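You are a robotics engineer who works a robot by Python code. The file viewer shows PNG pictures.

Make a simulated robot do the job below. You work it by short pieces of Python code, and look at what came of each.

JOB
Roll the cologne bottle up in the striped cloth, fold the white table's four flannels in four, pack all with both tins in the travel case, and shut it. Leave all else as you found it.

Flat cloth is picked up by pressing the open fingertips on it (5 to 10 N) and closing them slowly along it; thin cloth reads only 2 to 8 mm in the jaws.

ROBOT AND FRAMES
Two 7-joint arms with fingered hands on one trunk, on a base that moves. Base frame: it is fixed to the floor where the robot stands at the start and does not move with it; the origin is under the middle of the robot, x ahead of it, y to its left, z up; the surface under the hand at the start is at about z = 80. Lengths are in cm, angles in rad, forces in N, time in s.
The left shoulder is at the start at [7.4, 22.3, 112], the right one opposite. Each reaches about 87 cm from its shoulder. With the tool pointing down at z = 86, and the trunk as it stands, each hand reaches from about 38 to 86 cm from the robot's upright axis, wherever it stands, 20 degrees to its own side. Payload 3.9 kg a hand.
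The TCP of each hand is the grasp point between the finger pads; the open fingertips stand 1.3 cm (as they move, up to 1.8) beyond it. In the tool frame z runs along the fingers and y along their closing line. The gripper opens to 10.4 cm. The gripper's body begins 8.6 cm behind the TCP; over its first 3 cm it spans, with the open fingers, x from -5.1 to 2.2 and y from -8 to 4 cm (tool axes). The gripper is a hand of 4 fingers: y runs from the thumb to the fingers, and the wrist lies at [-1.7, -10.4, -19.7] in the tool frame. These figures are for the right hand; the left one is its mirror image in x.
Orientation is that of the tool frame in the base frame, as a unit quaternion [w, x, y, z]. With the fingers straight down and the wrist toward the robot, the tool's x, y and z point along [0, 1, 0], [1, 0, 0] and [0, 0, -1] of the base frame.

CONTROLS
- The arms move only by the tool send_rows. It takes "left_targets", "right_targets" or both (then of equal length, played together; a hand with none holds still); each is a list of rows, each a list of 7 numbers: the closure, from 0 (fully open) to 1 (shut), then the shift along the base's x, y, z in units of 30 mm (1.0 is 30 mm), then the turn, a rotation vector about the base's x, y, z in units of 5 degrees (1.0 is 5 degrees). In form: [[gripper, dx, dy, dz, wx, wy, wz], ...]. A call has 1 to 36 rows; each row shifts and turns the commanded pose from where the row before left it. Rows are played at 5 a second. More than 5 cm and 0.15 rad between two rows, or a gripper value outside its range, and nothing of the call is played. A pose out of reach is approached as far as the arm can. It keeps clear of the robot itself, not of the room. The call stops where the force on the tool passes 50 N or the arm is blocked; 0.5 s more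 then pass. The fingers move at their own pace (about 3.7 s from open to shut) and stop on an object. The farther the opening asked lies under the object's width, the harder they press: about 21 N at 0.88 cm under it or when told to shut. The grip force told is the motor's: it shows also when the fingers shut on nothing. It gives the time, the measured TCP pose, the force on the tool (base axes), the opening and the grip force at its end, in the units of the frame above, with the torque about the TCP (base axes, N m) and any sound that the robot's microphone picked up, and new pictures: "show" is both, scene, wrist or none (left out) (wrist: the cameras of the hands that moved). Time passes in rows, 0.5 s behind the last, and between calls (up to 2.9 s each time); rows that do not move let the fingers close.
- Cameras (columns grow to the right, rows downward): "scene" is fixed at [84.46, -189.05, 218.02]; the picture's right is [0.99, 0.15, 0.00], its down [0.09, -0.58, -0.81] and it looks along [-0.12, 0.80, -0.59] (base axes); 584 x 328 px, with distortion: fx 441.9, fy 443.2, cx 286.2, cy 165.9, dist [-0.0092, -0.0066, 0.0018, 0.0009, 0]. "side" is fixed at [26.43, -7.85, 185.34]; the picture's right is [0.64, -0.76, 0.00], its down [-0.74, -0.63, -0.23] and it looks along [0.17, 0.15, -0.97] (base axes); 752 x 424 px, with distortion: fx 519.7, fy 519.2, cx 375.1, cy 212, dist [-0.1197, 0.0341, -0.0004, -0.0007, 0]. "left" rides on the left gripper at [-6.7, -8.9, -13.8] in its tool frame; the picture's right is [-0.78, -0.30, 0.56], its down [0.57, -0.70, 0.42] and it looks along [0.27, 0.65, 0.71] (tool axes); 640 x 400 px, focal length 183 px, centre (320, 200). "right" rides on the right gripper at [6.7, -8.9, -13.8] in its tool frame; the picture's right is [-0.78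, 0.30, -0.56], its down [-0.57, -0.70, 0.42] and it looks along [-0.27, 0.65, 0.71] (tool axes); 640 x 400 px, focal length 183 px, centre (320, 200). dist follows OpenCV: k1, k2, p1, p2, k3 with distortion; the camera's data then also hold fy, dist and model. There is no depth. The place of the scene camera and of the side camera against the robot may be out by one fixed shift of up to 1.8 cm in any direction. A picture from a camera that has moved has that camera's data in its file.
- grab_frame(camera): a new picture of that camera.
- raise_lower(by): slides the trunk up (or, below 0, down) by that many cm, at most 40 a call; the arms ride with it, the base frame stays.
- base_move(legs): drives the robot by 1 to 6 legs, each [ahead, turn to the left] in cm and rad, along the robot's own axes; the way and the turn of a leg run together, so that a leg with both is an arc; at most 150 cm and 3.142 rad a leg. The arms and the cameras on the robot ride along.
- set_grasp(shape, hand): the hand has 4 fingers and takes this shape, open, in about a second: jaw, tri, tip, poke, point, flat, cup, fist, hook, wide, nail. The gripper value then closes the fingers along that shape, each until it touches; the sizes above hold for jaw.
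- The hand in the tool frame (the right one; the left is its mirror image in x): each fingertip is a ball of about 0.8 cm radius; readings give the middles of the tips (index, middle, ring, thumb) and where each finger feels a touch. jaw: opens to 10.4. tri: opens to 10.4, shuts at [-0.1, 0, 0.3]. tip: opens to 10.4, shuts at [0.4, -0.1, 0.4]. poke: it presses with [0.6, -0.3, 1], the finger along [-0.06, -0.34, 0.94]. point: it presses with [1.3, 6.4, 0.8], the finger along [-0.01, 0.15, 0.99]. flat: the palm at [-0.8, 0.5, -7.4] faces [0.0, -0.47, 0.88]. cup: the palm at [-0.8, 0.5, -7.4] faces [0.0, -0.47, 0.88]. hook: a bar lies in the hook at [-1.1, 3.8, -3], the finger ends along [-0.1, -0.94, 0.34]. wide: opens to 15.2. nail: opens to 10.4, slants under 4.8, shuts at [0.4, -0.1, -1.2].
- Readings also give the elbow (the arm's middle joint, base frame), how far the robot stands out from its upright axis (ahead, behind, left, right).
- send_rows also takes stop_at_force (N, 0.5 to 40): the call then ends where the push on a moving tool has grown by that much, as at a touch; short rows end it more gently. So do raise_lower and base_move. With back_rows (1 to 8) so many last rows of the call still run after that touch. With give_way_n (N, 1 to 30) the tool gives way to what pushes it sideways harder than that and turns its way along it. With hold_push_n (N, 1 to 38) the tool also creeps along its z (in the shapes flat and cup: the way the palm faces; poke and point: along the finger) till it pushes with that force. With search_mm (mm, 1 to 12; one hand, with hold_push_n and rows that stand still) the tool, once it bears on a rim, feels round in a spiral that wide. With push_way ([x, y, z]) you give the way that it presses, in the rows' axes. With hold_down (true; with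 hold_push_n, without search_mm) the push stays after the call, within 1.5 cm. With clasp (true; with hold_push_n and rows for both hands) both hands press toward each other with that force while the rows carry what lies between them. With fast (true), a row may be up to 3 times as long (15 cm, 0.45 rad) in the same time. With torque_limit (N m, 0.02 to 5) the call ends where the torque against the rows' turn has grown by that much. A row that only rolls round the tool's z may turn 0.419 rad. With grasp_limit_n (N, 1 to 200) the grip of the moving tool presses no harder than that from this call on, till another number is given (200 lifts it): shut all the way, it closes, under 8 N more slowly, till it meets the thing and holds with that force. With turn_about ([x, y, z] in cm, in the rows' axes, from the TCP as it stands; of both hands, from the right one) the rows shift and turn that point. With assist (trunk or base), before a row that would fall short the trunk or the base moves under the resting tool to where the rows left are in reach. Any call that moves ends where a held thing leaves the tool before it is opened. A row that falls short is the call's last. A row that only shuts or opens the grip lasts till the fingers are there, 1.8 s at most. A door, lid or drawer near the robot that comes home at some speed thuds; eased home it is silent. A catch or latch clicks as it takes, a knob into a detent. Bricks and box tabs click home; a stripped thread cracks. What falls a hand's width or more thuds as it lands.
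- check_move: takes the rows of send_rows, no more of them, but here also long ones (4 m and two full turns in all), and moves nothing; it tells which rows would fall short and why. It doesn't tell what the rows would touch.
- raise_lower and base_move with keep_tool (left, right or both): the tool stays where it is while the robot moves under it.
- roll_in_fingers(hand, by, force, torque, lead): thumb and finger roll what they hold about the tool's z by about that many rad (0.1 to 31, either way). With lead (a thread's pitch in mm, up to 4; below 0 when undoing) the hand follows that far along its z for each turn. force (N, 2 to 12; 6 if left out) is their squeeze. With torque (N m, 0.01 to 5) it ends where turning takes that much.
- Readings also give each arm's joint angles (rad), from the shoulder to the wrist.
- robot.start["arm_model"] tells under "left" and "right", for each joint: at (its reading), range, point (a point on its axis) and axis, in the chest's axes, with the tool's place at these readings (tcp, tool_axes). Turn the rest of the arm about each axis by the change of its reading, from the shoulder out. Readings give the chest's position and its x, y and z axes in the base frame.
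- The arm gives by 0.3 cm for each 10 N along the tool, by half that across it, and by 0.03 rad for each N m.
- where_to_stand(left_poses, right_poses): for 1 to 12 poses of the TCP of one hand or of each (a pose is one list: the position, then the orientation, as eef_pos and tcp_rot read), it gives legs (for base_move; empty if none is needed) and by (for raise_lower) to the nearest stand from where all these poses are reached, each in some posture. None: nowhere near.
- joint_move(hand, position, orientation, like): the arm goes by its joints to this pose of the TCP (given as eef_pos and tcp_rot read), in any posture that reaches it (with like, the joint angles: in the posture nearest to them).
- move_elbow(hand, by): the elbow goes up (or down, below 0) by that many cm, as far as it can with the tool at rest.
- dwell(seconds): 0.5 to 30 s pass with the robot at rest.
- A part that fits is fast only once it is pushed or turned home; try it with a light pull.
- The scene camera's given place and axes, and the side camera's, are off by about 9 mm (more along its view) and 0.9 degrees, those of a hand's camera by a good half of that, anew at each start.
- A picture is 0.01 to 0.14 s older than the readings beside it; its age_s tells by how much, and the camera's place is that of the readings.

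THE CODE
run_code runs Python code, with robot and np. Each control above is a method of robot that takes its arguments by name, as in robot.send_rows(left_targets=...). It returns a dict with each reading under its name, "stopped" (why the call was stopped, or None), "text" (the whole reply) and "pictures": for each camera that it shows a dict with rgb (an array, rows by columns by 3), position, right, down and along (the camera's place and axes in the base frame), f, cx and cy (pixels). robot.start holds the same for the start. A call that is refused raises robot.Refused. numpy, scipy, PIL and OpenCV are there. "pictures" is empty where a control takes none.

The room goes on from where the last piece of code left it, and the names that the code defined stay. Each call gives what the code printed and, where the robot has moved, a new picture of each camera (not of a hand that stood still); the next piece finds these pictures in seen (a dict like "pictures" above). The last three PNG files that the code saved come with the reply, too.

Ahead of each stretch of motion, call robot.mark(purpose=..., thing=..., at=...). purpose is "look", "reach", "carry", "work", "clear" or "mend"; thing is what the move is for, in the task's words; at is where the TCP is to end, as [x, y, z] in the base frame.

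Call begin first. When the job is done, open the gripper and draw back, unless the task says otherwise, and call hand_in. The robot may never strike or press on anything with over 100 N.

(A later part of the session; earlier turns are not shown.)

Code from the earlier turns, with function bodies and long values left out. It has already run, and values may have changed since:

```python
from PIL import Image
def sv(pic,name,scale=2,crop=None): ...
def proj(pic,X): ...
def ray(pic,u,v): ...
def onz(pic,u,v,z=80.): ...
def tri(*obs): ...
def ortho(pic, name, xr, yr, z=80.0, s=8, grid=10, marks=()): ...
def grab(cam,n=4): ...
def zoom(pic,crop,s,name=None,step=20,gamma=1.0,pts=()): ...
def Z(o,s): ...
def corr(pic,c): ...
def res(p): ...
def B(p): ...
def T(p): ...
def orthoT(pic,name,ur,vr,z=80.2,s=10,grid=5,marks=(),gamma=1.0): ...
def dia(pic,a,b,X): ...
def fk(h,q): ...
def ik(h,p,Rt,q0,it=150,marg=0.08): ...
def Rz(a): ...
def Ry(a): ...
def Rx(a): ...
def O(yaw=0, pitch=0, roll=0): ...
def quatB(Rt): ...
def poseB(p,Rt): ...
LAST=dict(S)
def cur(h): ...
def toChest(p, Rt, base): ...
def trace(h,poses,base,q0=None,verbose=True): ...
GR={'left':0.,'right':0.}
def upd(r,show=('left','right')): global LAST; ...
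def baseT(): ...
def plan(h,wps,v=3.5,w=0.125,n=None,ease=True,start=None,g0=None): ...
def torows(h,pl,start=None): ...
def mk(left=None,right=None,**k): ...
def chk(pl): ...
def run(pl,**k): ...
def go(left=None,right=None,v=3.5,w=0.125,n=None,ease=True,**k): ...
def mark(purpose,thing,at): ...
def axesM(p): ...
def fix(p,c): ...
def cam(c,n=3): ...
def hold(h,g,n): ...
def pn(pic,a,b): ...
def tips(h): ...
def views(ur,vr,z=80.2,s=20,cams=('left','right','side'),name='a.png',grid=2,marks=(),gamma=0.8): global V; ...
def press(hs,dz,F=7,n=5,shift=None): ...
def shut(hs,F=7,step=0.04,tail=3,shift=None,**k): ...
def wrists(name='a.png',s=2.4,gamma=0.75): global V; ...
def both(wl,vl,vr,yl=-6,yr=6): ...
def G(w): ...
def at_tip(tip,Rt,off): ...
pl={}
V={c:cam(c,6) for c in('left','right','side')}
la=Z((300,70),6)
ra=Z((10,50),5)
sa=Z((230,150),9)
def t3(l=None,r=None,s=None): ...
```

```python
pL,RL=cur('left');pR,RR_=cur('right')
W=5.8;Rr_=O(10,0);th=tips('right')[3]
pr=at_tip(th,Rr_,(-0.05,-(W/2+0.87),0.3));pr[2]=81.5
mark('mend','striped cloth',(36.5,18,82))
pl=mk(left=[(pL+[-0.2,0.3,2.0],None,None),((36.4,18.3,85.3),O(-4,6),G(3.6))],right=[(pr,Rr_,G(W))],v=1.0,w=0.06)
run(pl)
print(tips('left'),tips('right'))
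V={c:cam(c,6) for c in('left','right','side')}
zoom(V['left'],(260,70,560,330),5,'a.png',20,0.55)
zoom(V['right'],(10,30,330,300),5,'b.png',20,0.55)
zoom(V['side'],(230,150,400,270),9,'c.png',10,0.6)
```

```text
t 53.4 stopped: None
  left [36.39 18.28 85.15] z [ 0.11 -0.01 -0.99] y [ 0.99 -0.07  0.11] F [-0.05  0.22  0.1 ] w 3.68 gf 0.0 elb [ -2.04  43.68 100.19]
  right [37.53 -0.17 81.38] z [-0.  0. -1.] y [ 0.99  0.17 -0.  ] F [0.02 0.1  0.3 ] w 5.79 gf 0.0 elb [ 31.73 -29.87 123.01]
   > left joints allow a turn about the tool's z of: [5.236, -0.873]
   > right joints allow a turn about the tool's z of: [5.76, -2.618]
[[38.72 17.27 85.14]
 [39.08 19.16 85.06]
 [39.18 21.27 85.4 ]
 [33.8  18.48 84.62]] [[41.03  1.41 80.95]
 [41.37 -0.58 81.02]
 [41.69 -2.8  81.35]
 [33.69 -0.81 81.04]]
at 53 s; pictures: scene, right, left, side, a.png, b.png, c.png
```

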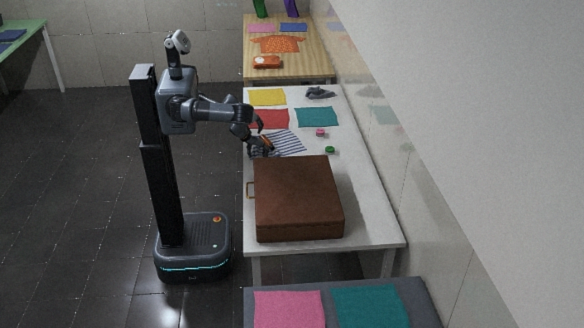

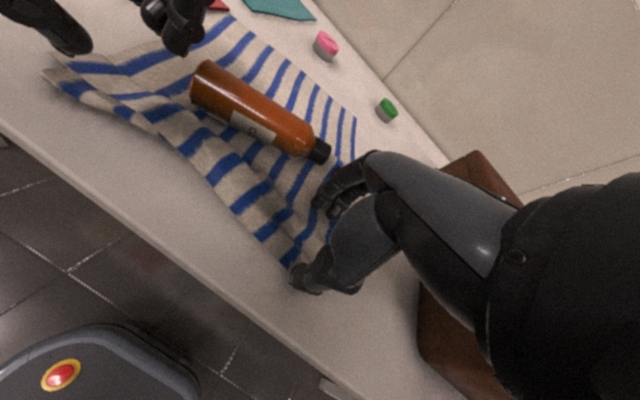

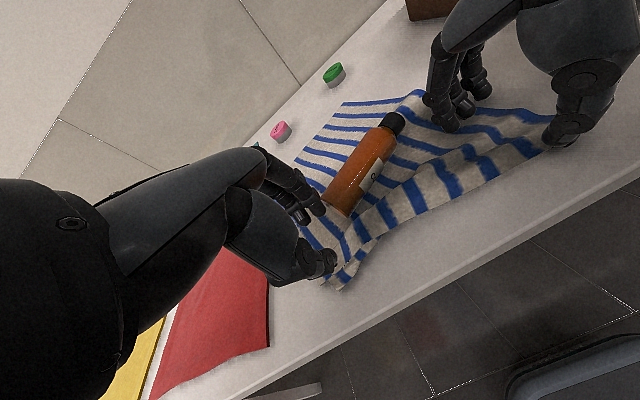

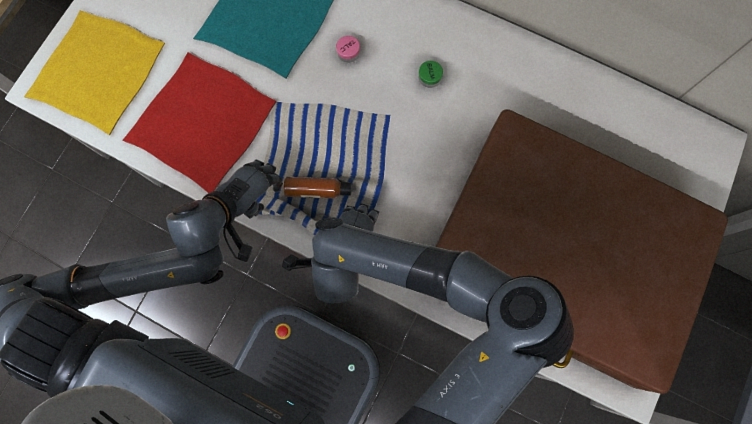

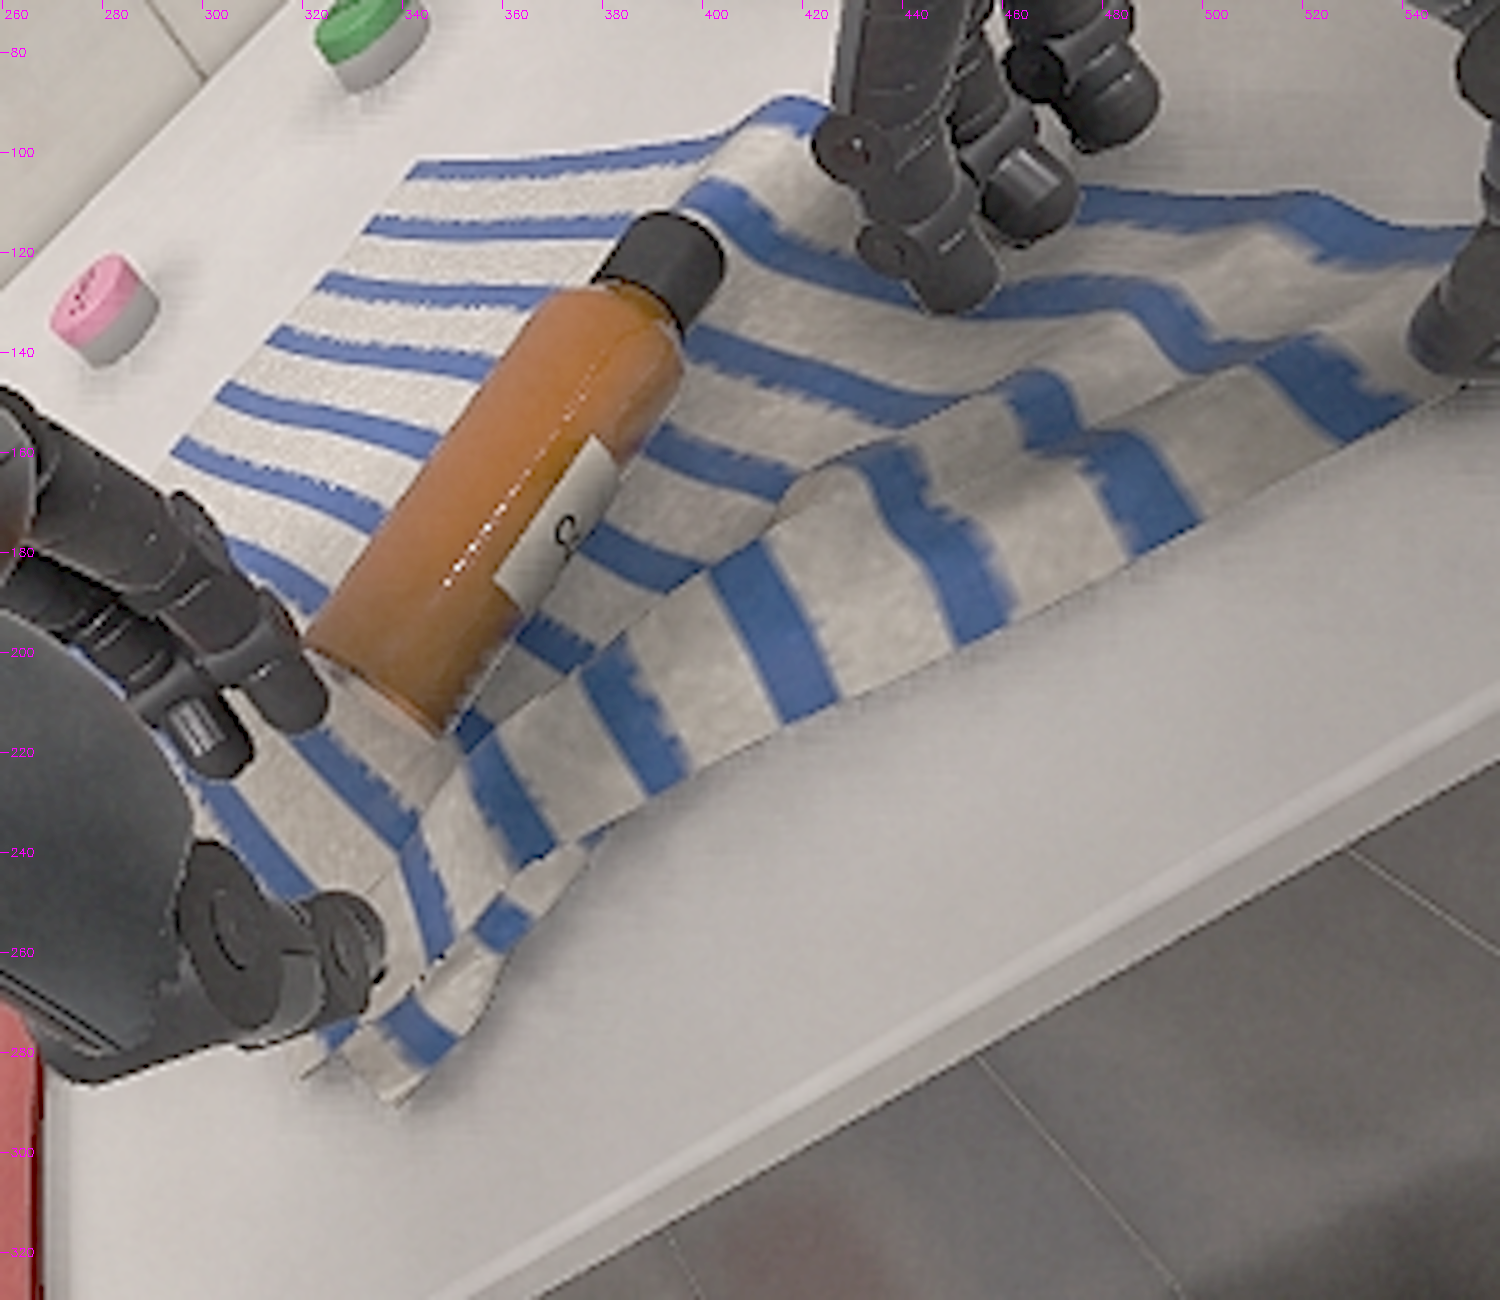

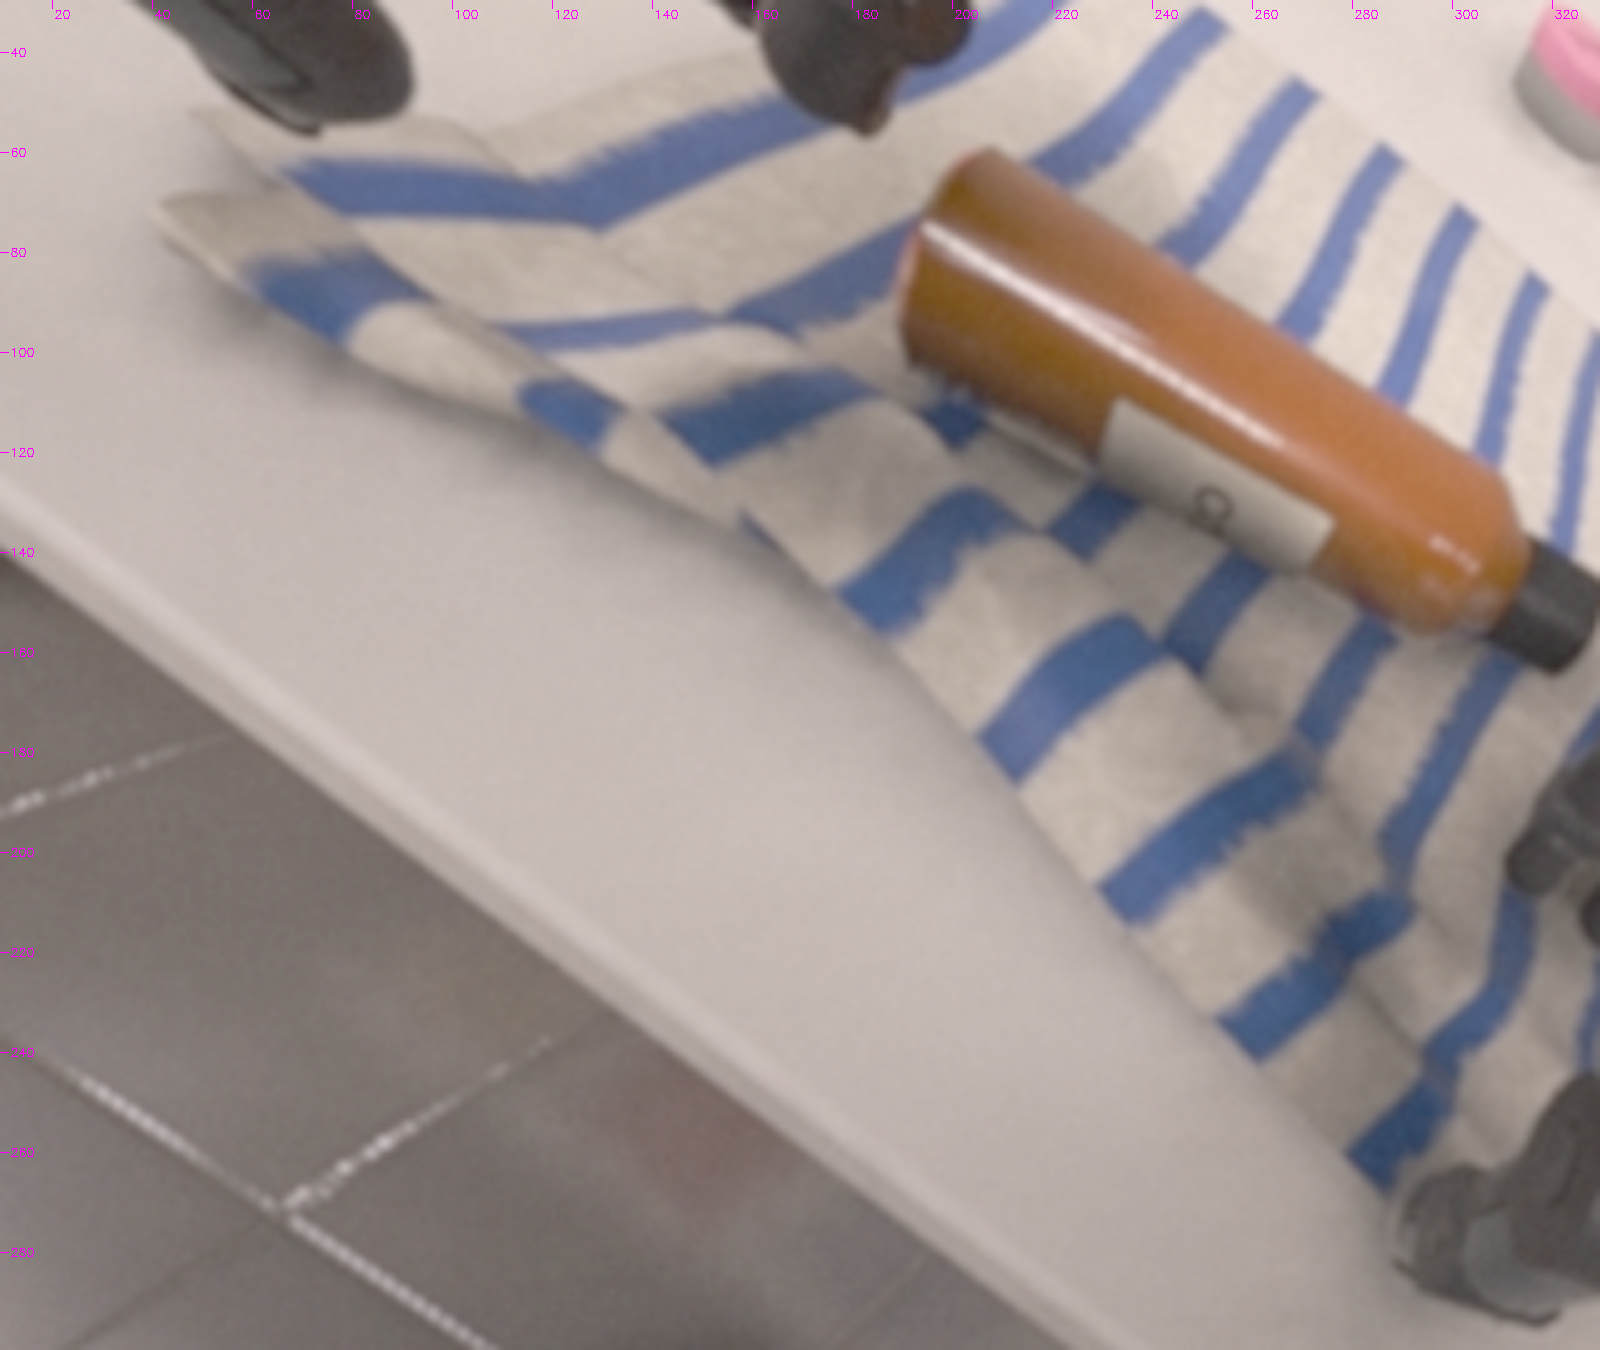

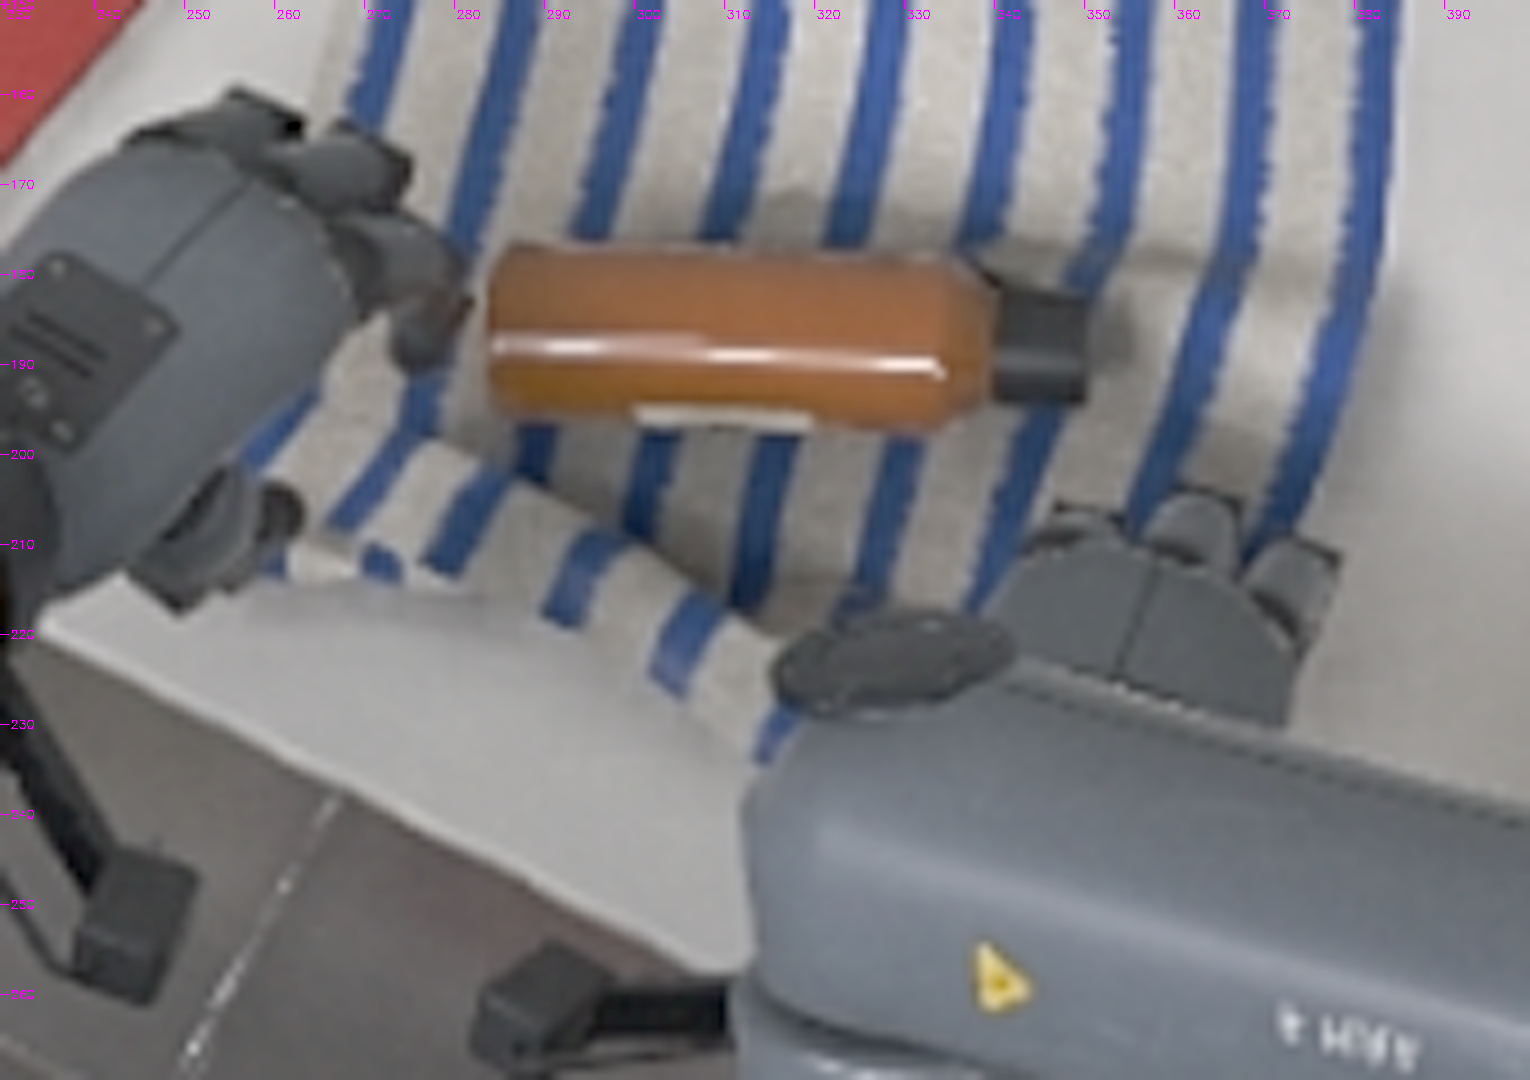

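```python
la=Z((260,70),5);ra=Z((10,30),5);sa=Z((230,150),9)
print('crest2',t3((410,835),(715,315),(415,432)));print('edge2',t3((440,958),(520,338),(340,528)))
print('crest3',t3((478,742),(850,378),(492,478)));print('edge3',t3((540,858),(685,440),(438,570)))
print('edge1',t3((335,1035),(310,192),None));print('corner',t3((300,1080),(188,108),None))
print('rear1',t3((455,1048),(290,315),(268,578)));print('rear2',t3((515,945),(555,435),(385,580)))
print('crest4',t3((605,655),(985,495),(605,533)));print('edge4',t3((668,785),(862,612),(560,622)))
print('crest1',T(onz(V['right'],*ra(570,205),80.6)))
```

```text
crest2 (array([37.76, 17.72, 80.97]), [0.14, 0.33, 0.34])
edge2 (array([35.11, 18.22, 80.77]), [0.23, 0.17, 0.24])
crest3 (array([37.53, 15.07, 82.42]), [0.09, 0.18, 0.16])
edge3 (array([35.16, 15.34, 81.67]), [0.21, 0.17, 0.17])
edge1 (array([34.71, 21.01, 80.9 ]), [0.03, 0.03])
corner (array([34.22, 21.93, 81.28]), [0.13, 0.13])
rear1 (array([33.24, 18.81, 81.1 ]), [0.26, 0.15, 0.21])
rear2 (array([34.49, 16.73, 80.64]), [0.19, 0.18, 0.27])
crest4 (array([37.36, 12.13, 82.75]), [0.28, 0.39, 0.34])
edge4 (array([35.5 , 12.58, 80.62]), [0.18, 0.22, 0.22])
crest1 [37.58 20.78 80.6 ]
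at 53 s; pictures: none, as the robot has not moved
```

```python
Rl=O(-14,8)
pl=mk(left=[((36.2,14.4,86.5),Rl,None)],v=2)
r=chk(pl)
run(pl)
upd(robot.set_grasp(shape='tip',hand='left'),('left',));GR['left']=0
print(LAST['left_fingertips'])
p,Rt=cur('left')
pl={'left':[(p,Rt,g) for g in np.linspace(0,G(2.9),13)[1:]],'right':[]}
run({'left':pl['left']})
print(LAST['left_fingertips']);print(tips('left'))
wrists()
```

```text
4 rows: every row is in reach
left fingertips at the last pose, as now bent (base frame): [[34.3, 21.5, 86.5], [34.5, 23.5, 86.5], [34.5, 25.6, 86.9], [29.3, 22.5, 85.9]]
t 54.7 stopped: None
  left [36.2  14.42 86.47] z [ 0.14 -0.03 -0.99] y [ 0.96 -0.24  0.14] F [-0.27  0.17  0.1 ] w 3.74 gf 0.0 elb [  0.12  44.06 100.4 ]
   > left joints allow a turn about the tool's z of: [3.84, -0.873]
t 55.6 stopped: None
  left [36.21 14.45 86.46] z [ 0.14 -0.03 -0.99] y [ 0.96 -0.24  0.14] F [-0.18  0.56  0.1 ] w 9.57 gf 0.0 elb [  0.12  44.06 100.4 ]
[[-1.23, 5.68, 0.29], [1.14, -0.3, -4.35], [3.0, -0.71, -5.04], [-0.05, -5.99, 0.11]]
t 60.6 stopped: None
  left [36.21 14.45 86.46] z [ 0.14 -0.03 -0.99] y [ 0.96 -0.24  0.14] F [-0.05  0.22  0.2 ] w 2.59 gf 0.0 elb [  0.12  44.06 100.4 ]
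   > left_mean force: [-0.22, 0.28, 0.1]
   > right_mean force: [-0.29, -0.01, 0.41]
   > left joints allow a turn about the tool's z of: [3.84, -0.873]
[[-0.78, 1.92, 0.4], [1.07, -0.38, -4.61], [2.94, -0.7, -5.43], [-0.04, -2.23, 0.34]]
[[37.92 13.23 86.33]
 [35.46 15.71 90.98]
 [35.49 17.63 91.75]
 [34.1  14.93 85.81]]
at 61 s; pictures: scene, left, side, a.png
```

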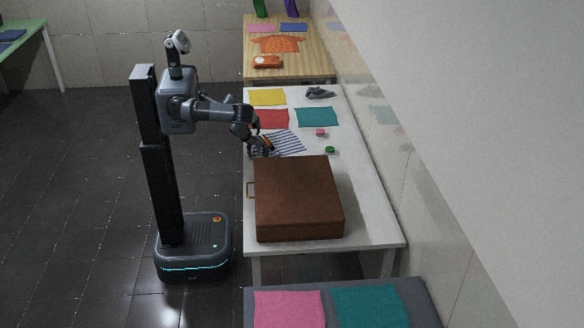

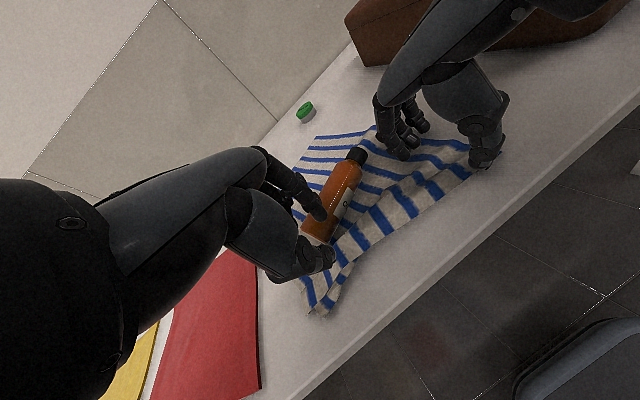

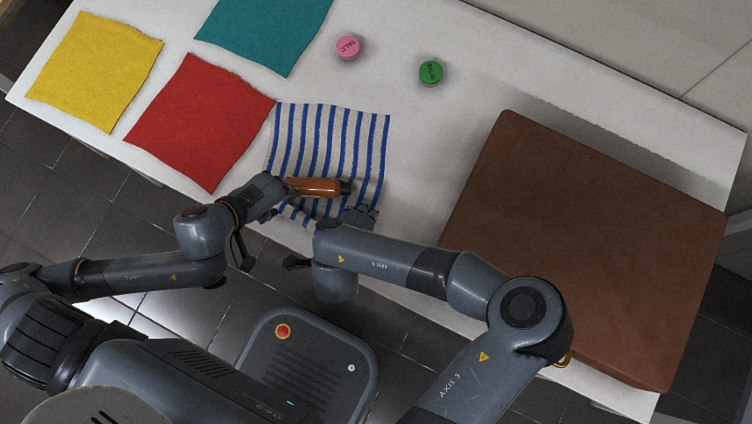

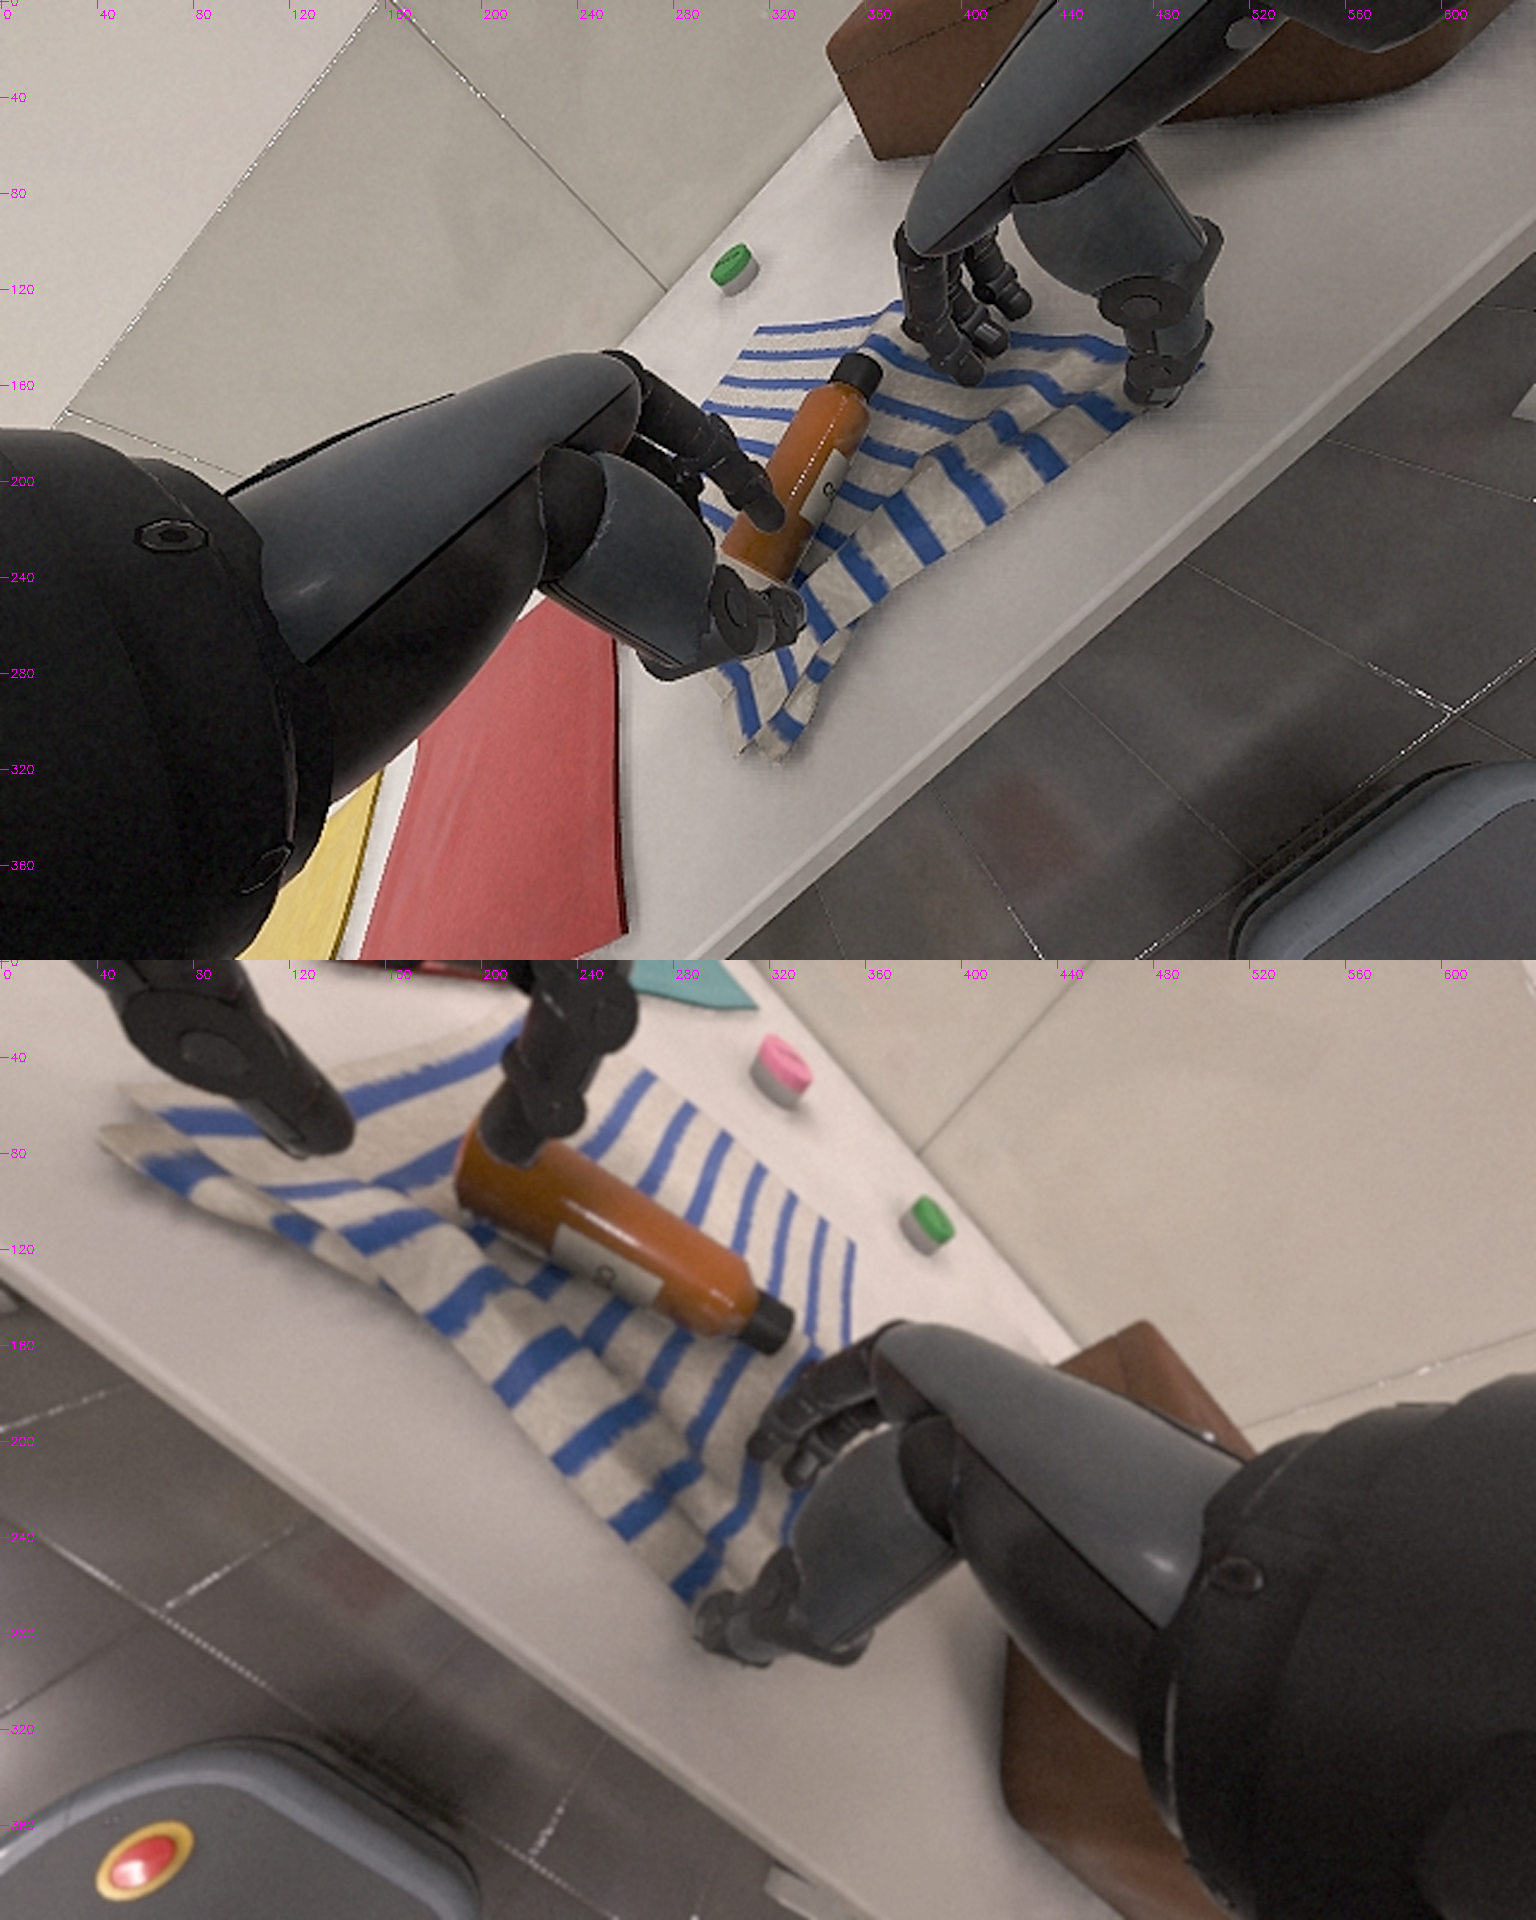

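```python
p,Rt=cur('left')
go(left=[(p+[0.35,0.15,-2],None,G(3.5)),(p+[0.4,0.15,-4.65],None,G(3.5))],v=1.2)
print(tips('left'))
Rr=cam('right');a=zoom(Rr,(10,30,330,260),4,None,20,0.6)
p,Rt=cur('left')
pl={'left':[(p+[0.05*i,0,0],Rt,g) for i,g in enumerate(np.linspace(GR['left'],1,8)[1:])]};pl['left']+=[pl['left'][-1]]*3
run(pl)
print(LAST['left_fingertips'])
Rr=cam('right');b=zoom(Rr,(10,30,330,260),4,None,20,0.6)
Image.fromarray(np.vstack([a,b])).save('a.png')
```

```text
t 62.2 stopped: None
  left [36.57 14.59 81.83] z [ 0.14 -0.03 -0.99] y [ 0.96 -0.24  0.14] F [-0.49  0.12  0.4 ] w 3.3 gf 0.1 elb [-0.95 43.08 99.51]
   > left_touch: [[-0.48, 3.77, -0.4], -, -, -]
   > left joints allow a turn about the tool's z of: [3.665, -0.698]
[[38.7  13.13 81.82]
 [35.83 15.85 86.35]
 [35.85 17.77 87.12]
 [34.07 15.14 81.15]]
t 65.1 stopped: None
  left [36.95 14.55 81.81] z [ 0.14 -0.03 -0.99] y [ 0.96 -0.24  0.14] F [-0.13  0.34  0.2 ] w 0.51 gf 20.7 elb [-0.65 43.   99.4 ]
   > left_mean force: [-0.24, 0.2, 0.13]
   > right_mean force: [-0.13, -0.07, 0.32]
   > left joints allow a turn about the tool's z of: [3.665, -0.698]
[[-0.72, 0.34, 0.22], [1.06, -0.32, -5.74], [3.01, -0.49, -6.45], [0.38, -0.49, 0.06]]
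at 65 s; pictures: scene, left, side, a.png
```

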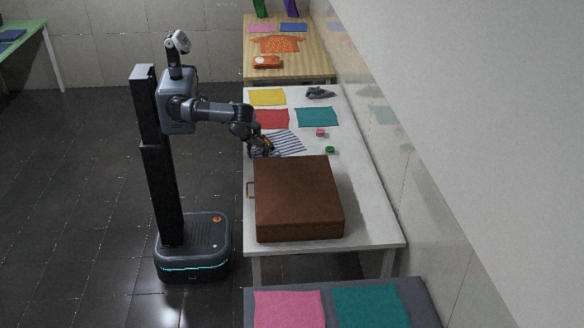

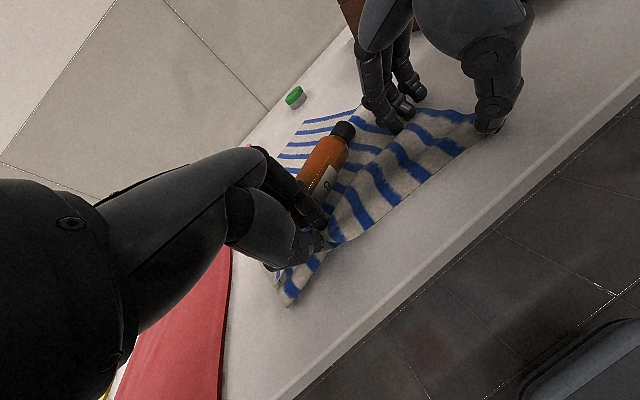

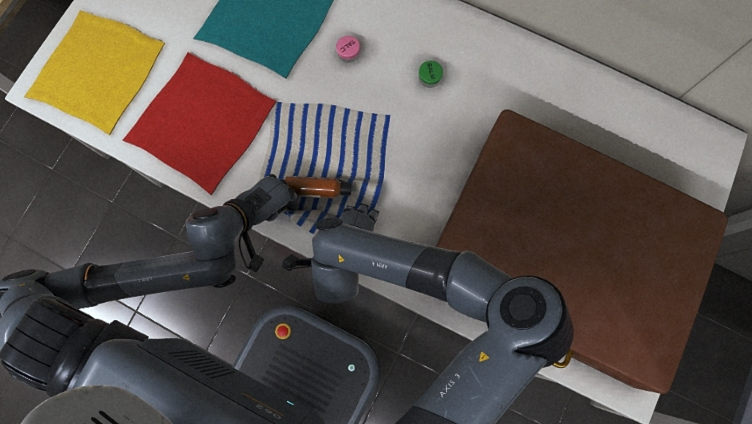

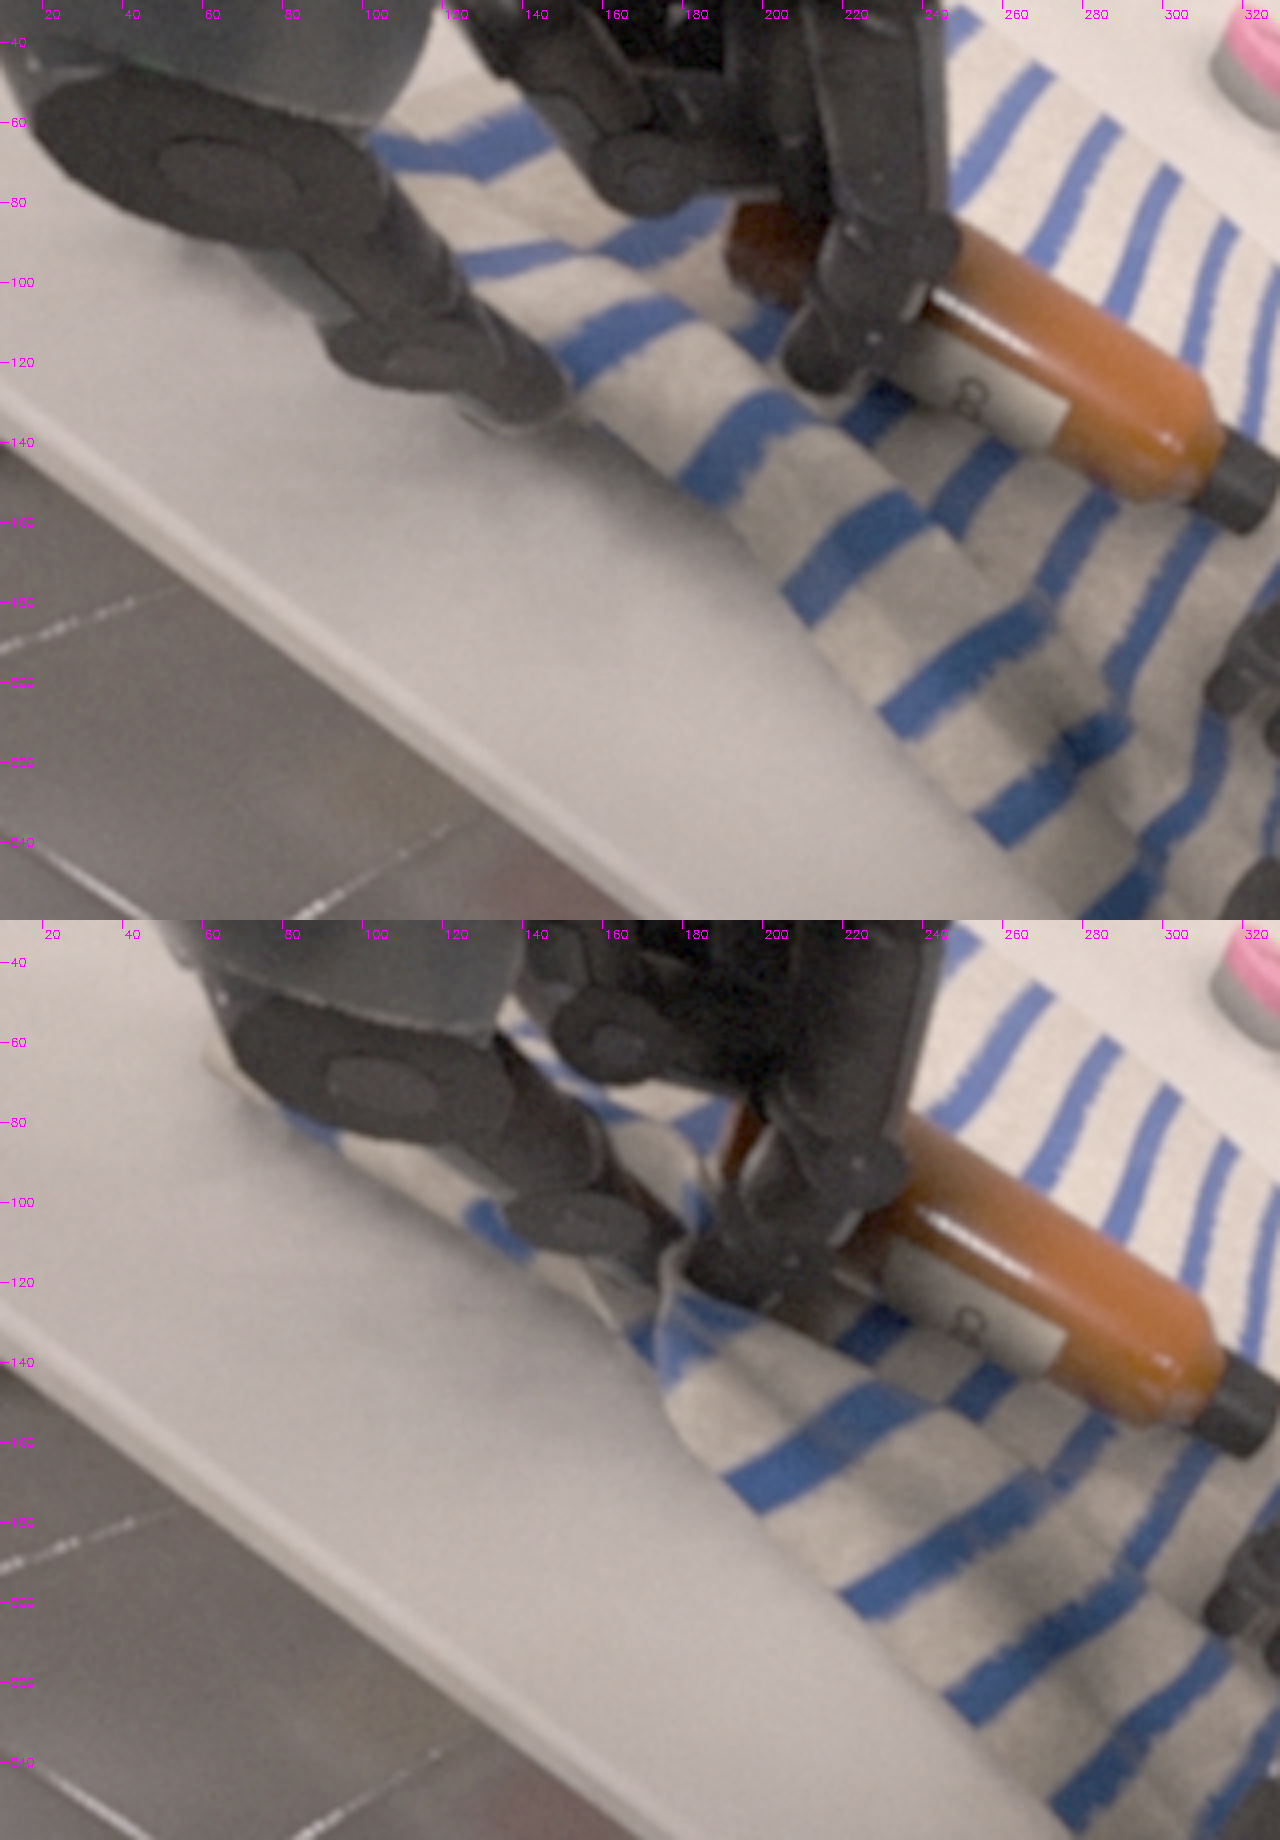

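```python
press(('right',),0.15,n=4)
shut(('right',),step=0.045)
print(LAST['right_fingertips'])
wrists()
```

```text
t 66.2 stopped: None
  right [37.62 -0.15 81.25] z [ 0.01  0.01 -1.  ] y [0.99 0.17 0.01] F [-1.04 -0.47  7.5 ] w 5.76 gf 0.0 elb [ 31.87 -29.82 122.9 ]
   > left_mean force: [-0.27, 0.23, 0.13]
   > right_mean force: [-0.61, -1.27, 7.83]
   > right joints allow a turn about the tool's z of: [5.76, -2.618]
t 70.7 stopped: None
  right [37.72 -0.11 81.21] z [ 0.01  0.01 -1.  ] y [0.99 0.17 0.01] F [1.11 0.35 8.6 ] w 0.9 gf 21.1 elb [ 31.86 -29.8  122.8 ]
   > left_mean force: [-0.23, 0.13, 0.16]
   > right_mean force: [0.8, 0.5, 6.81]
   > right joints allow a turn about the tool's z of: [5.76, -2.618]
[[0.85, 1.05, 0.28], [-1.12, 1.27, 0.28], [-3.02, 0.91, -0.05], [-0.01, -0.52, 0.03]]
at 71 s; pictures: scene, right, side, a.png
```

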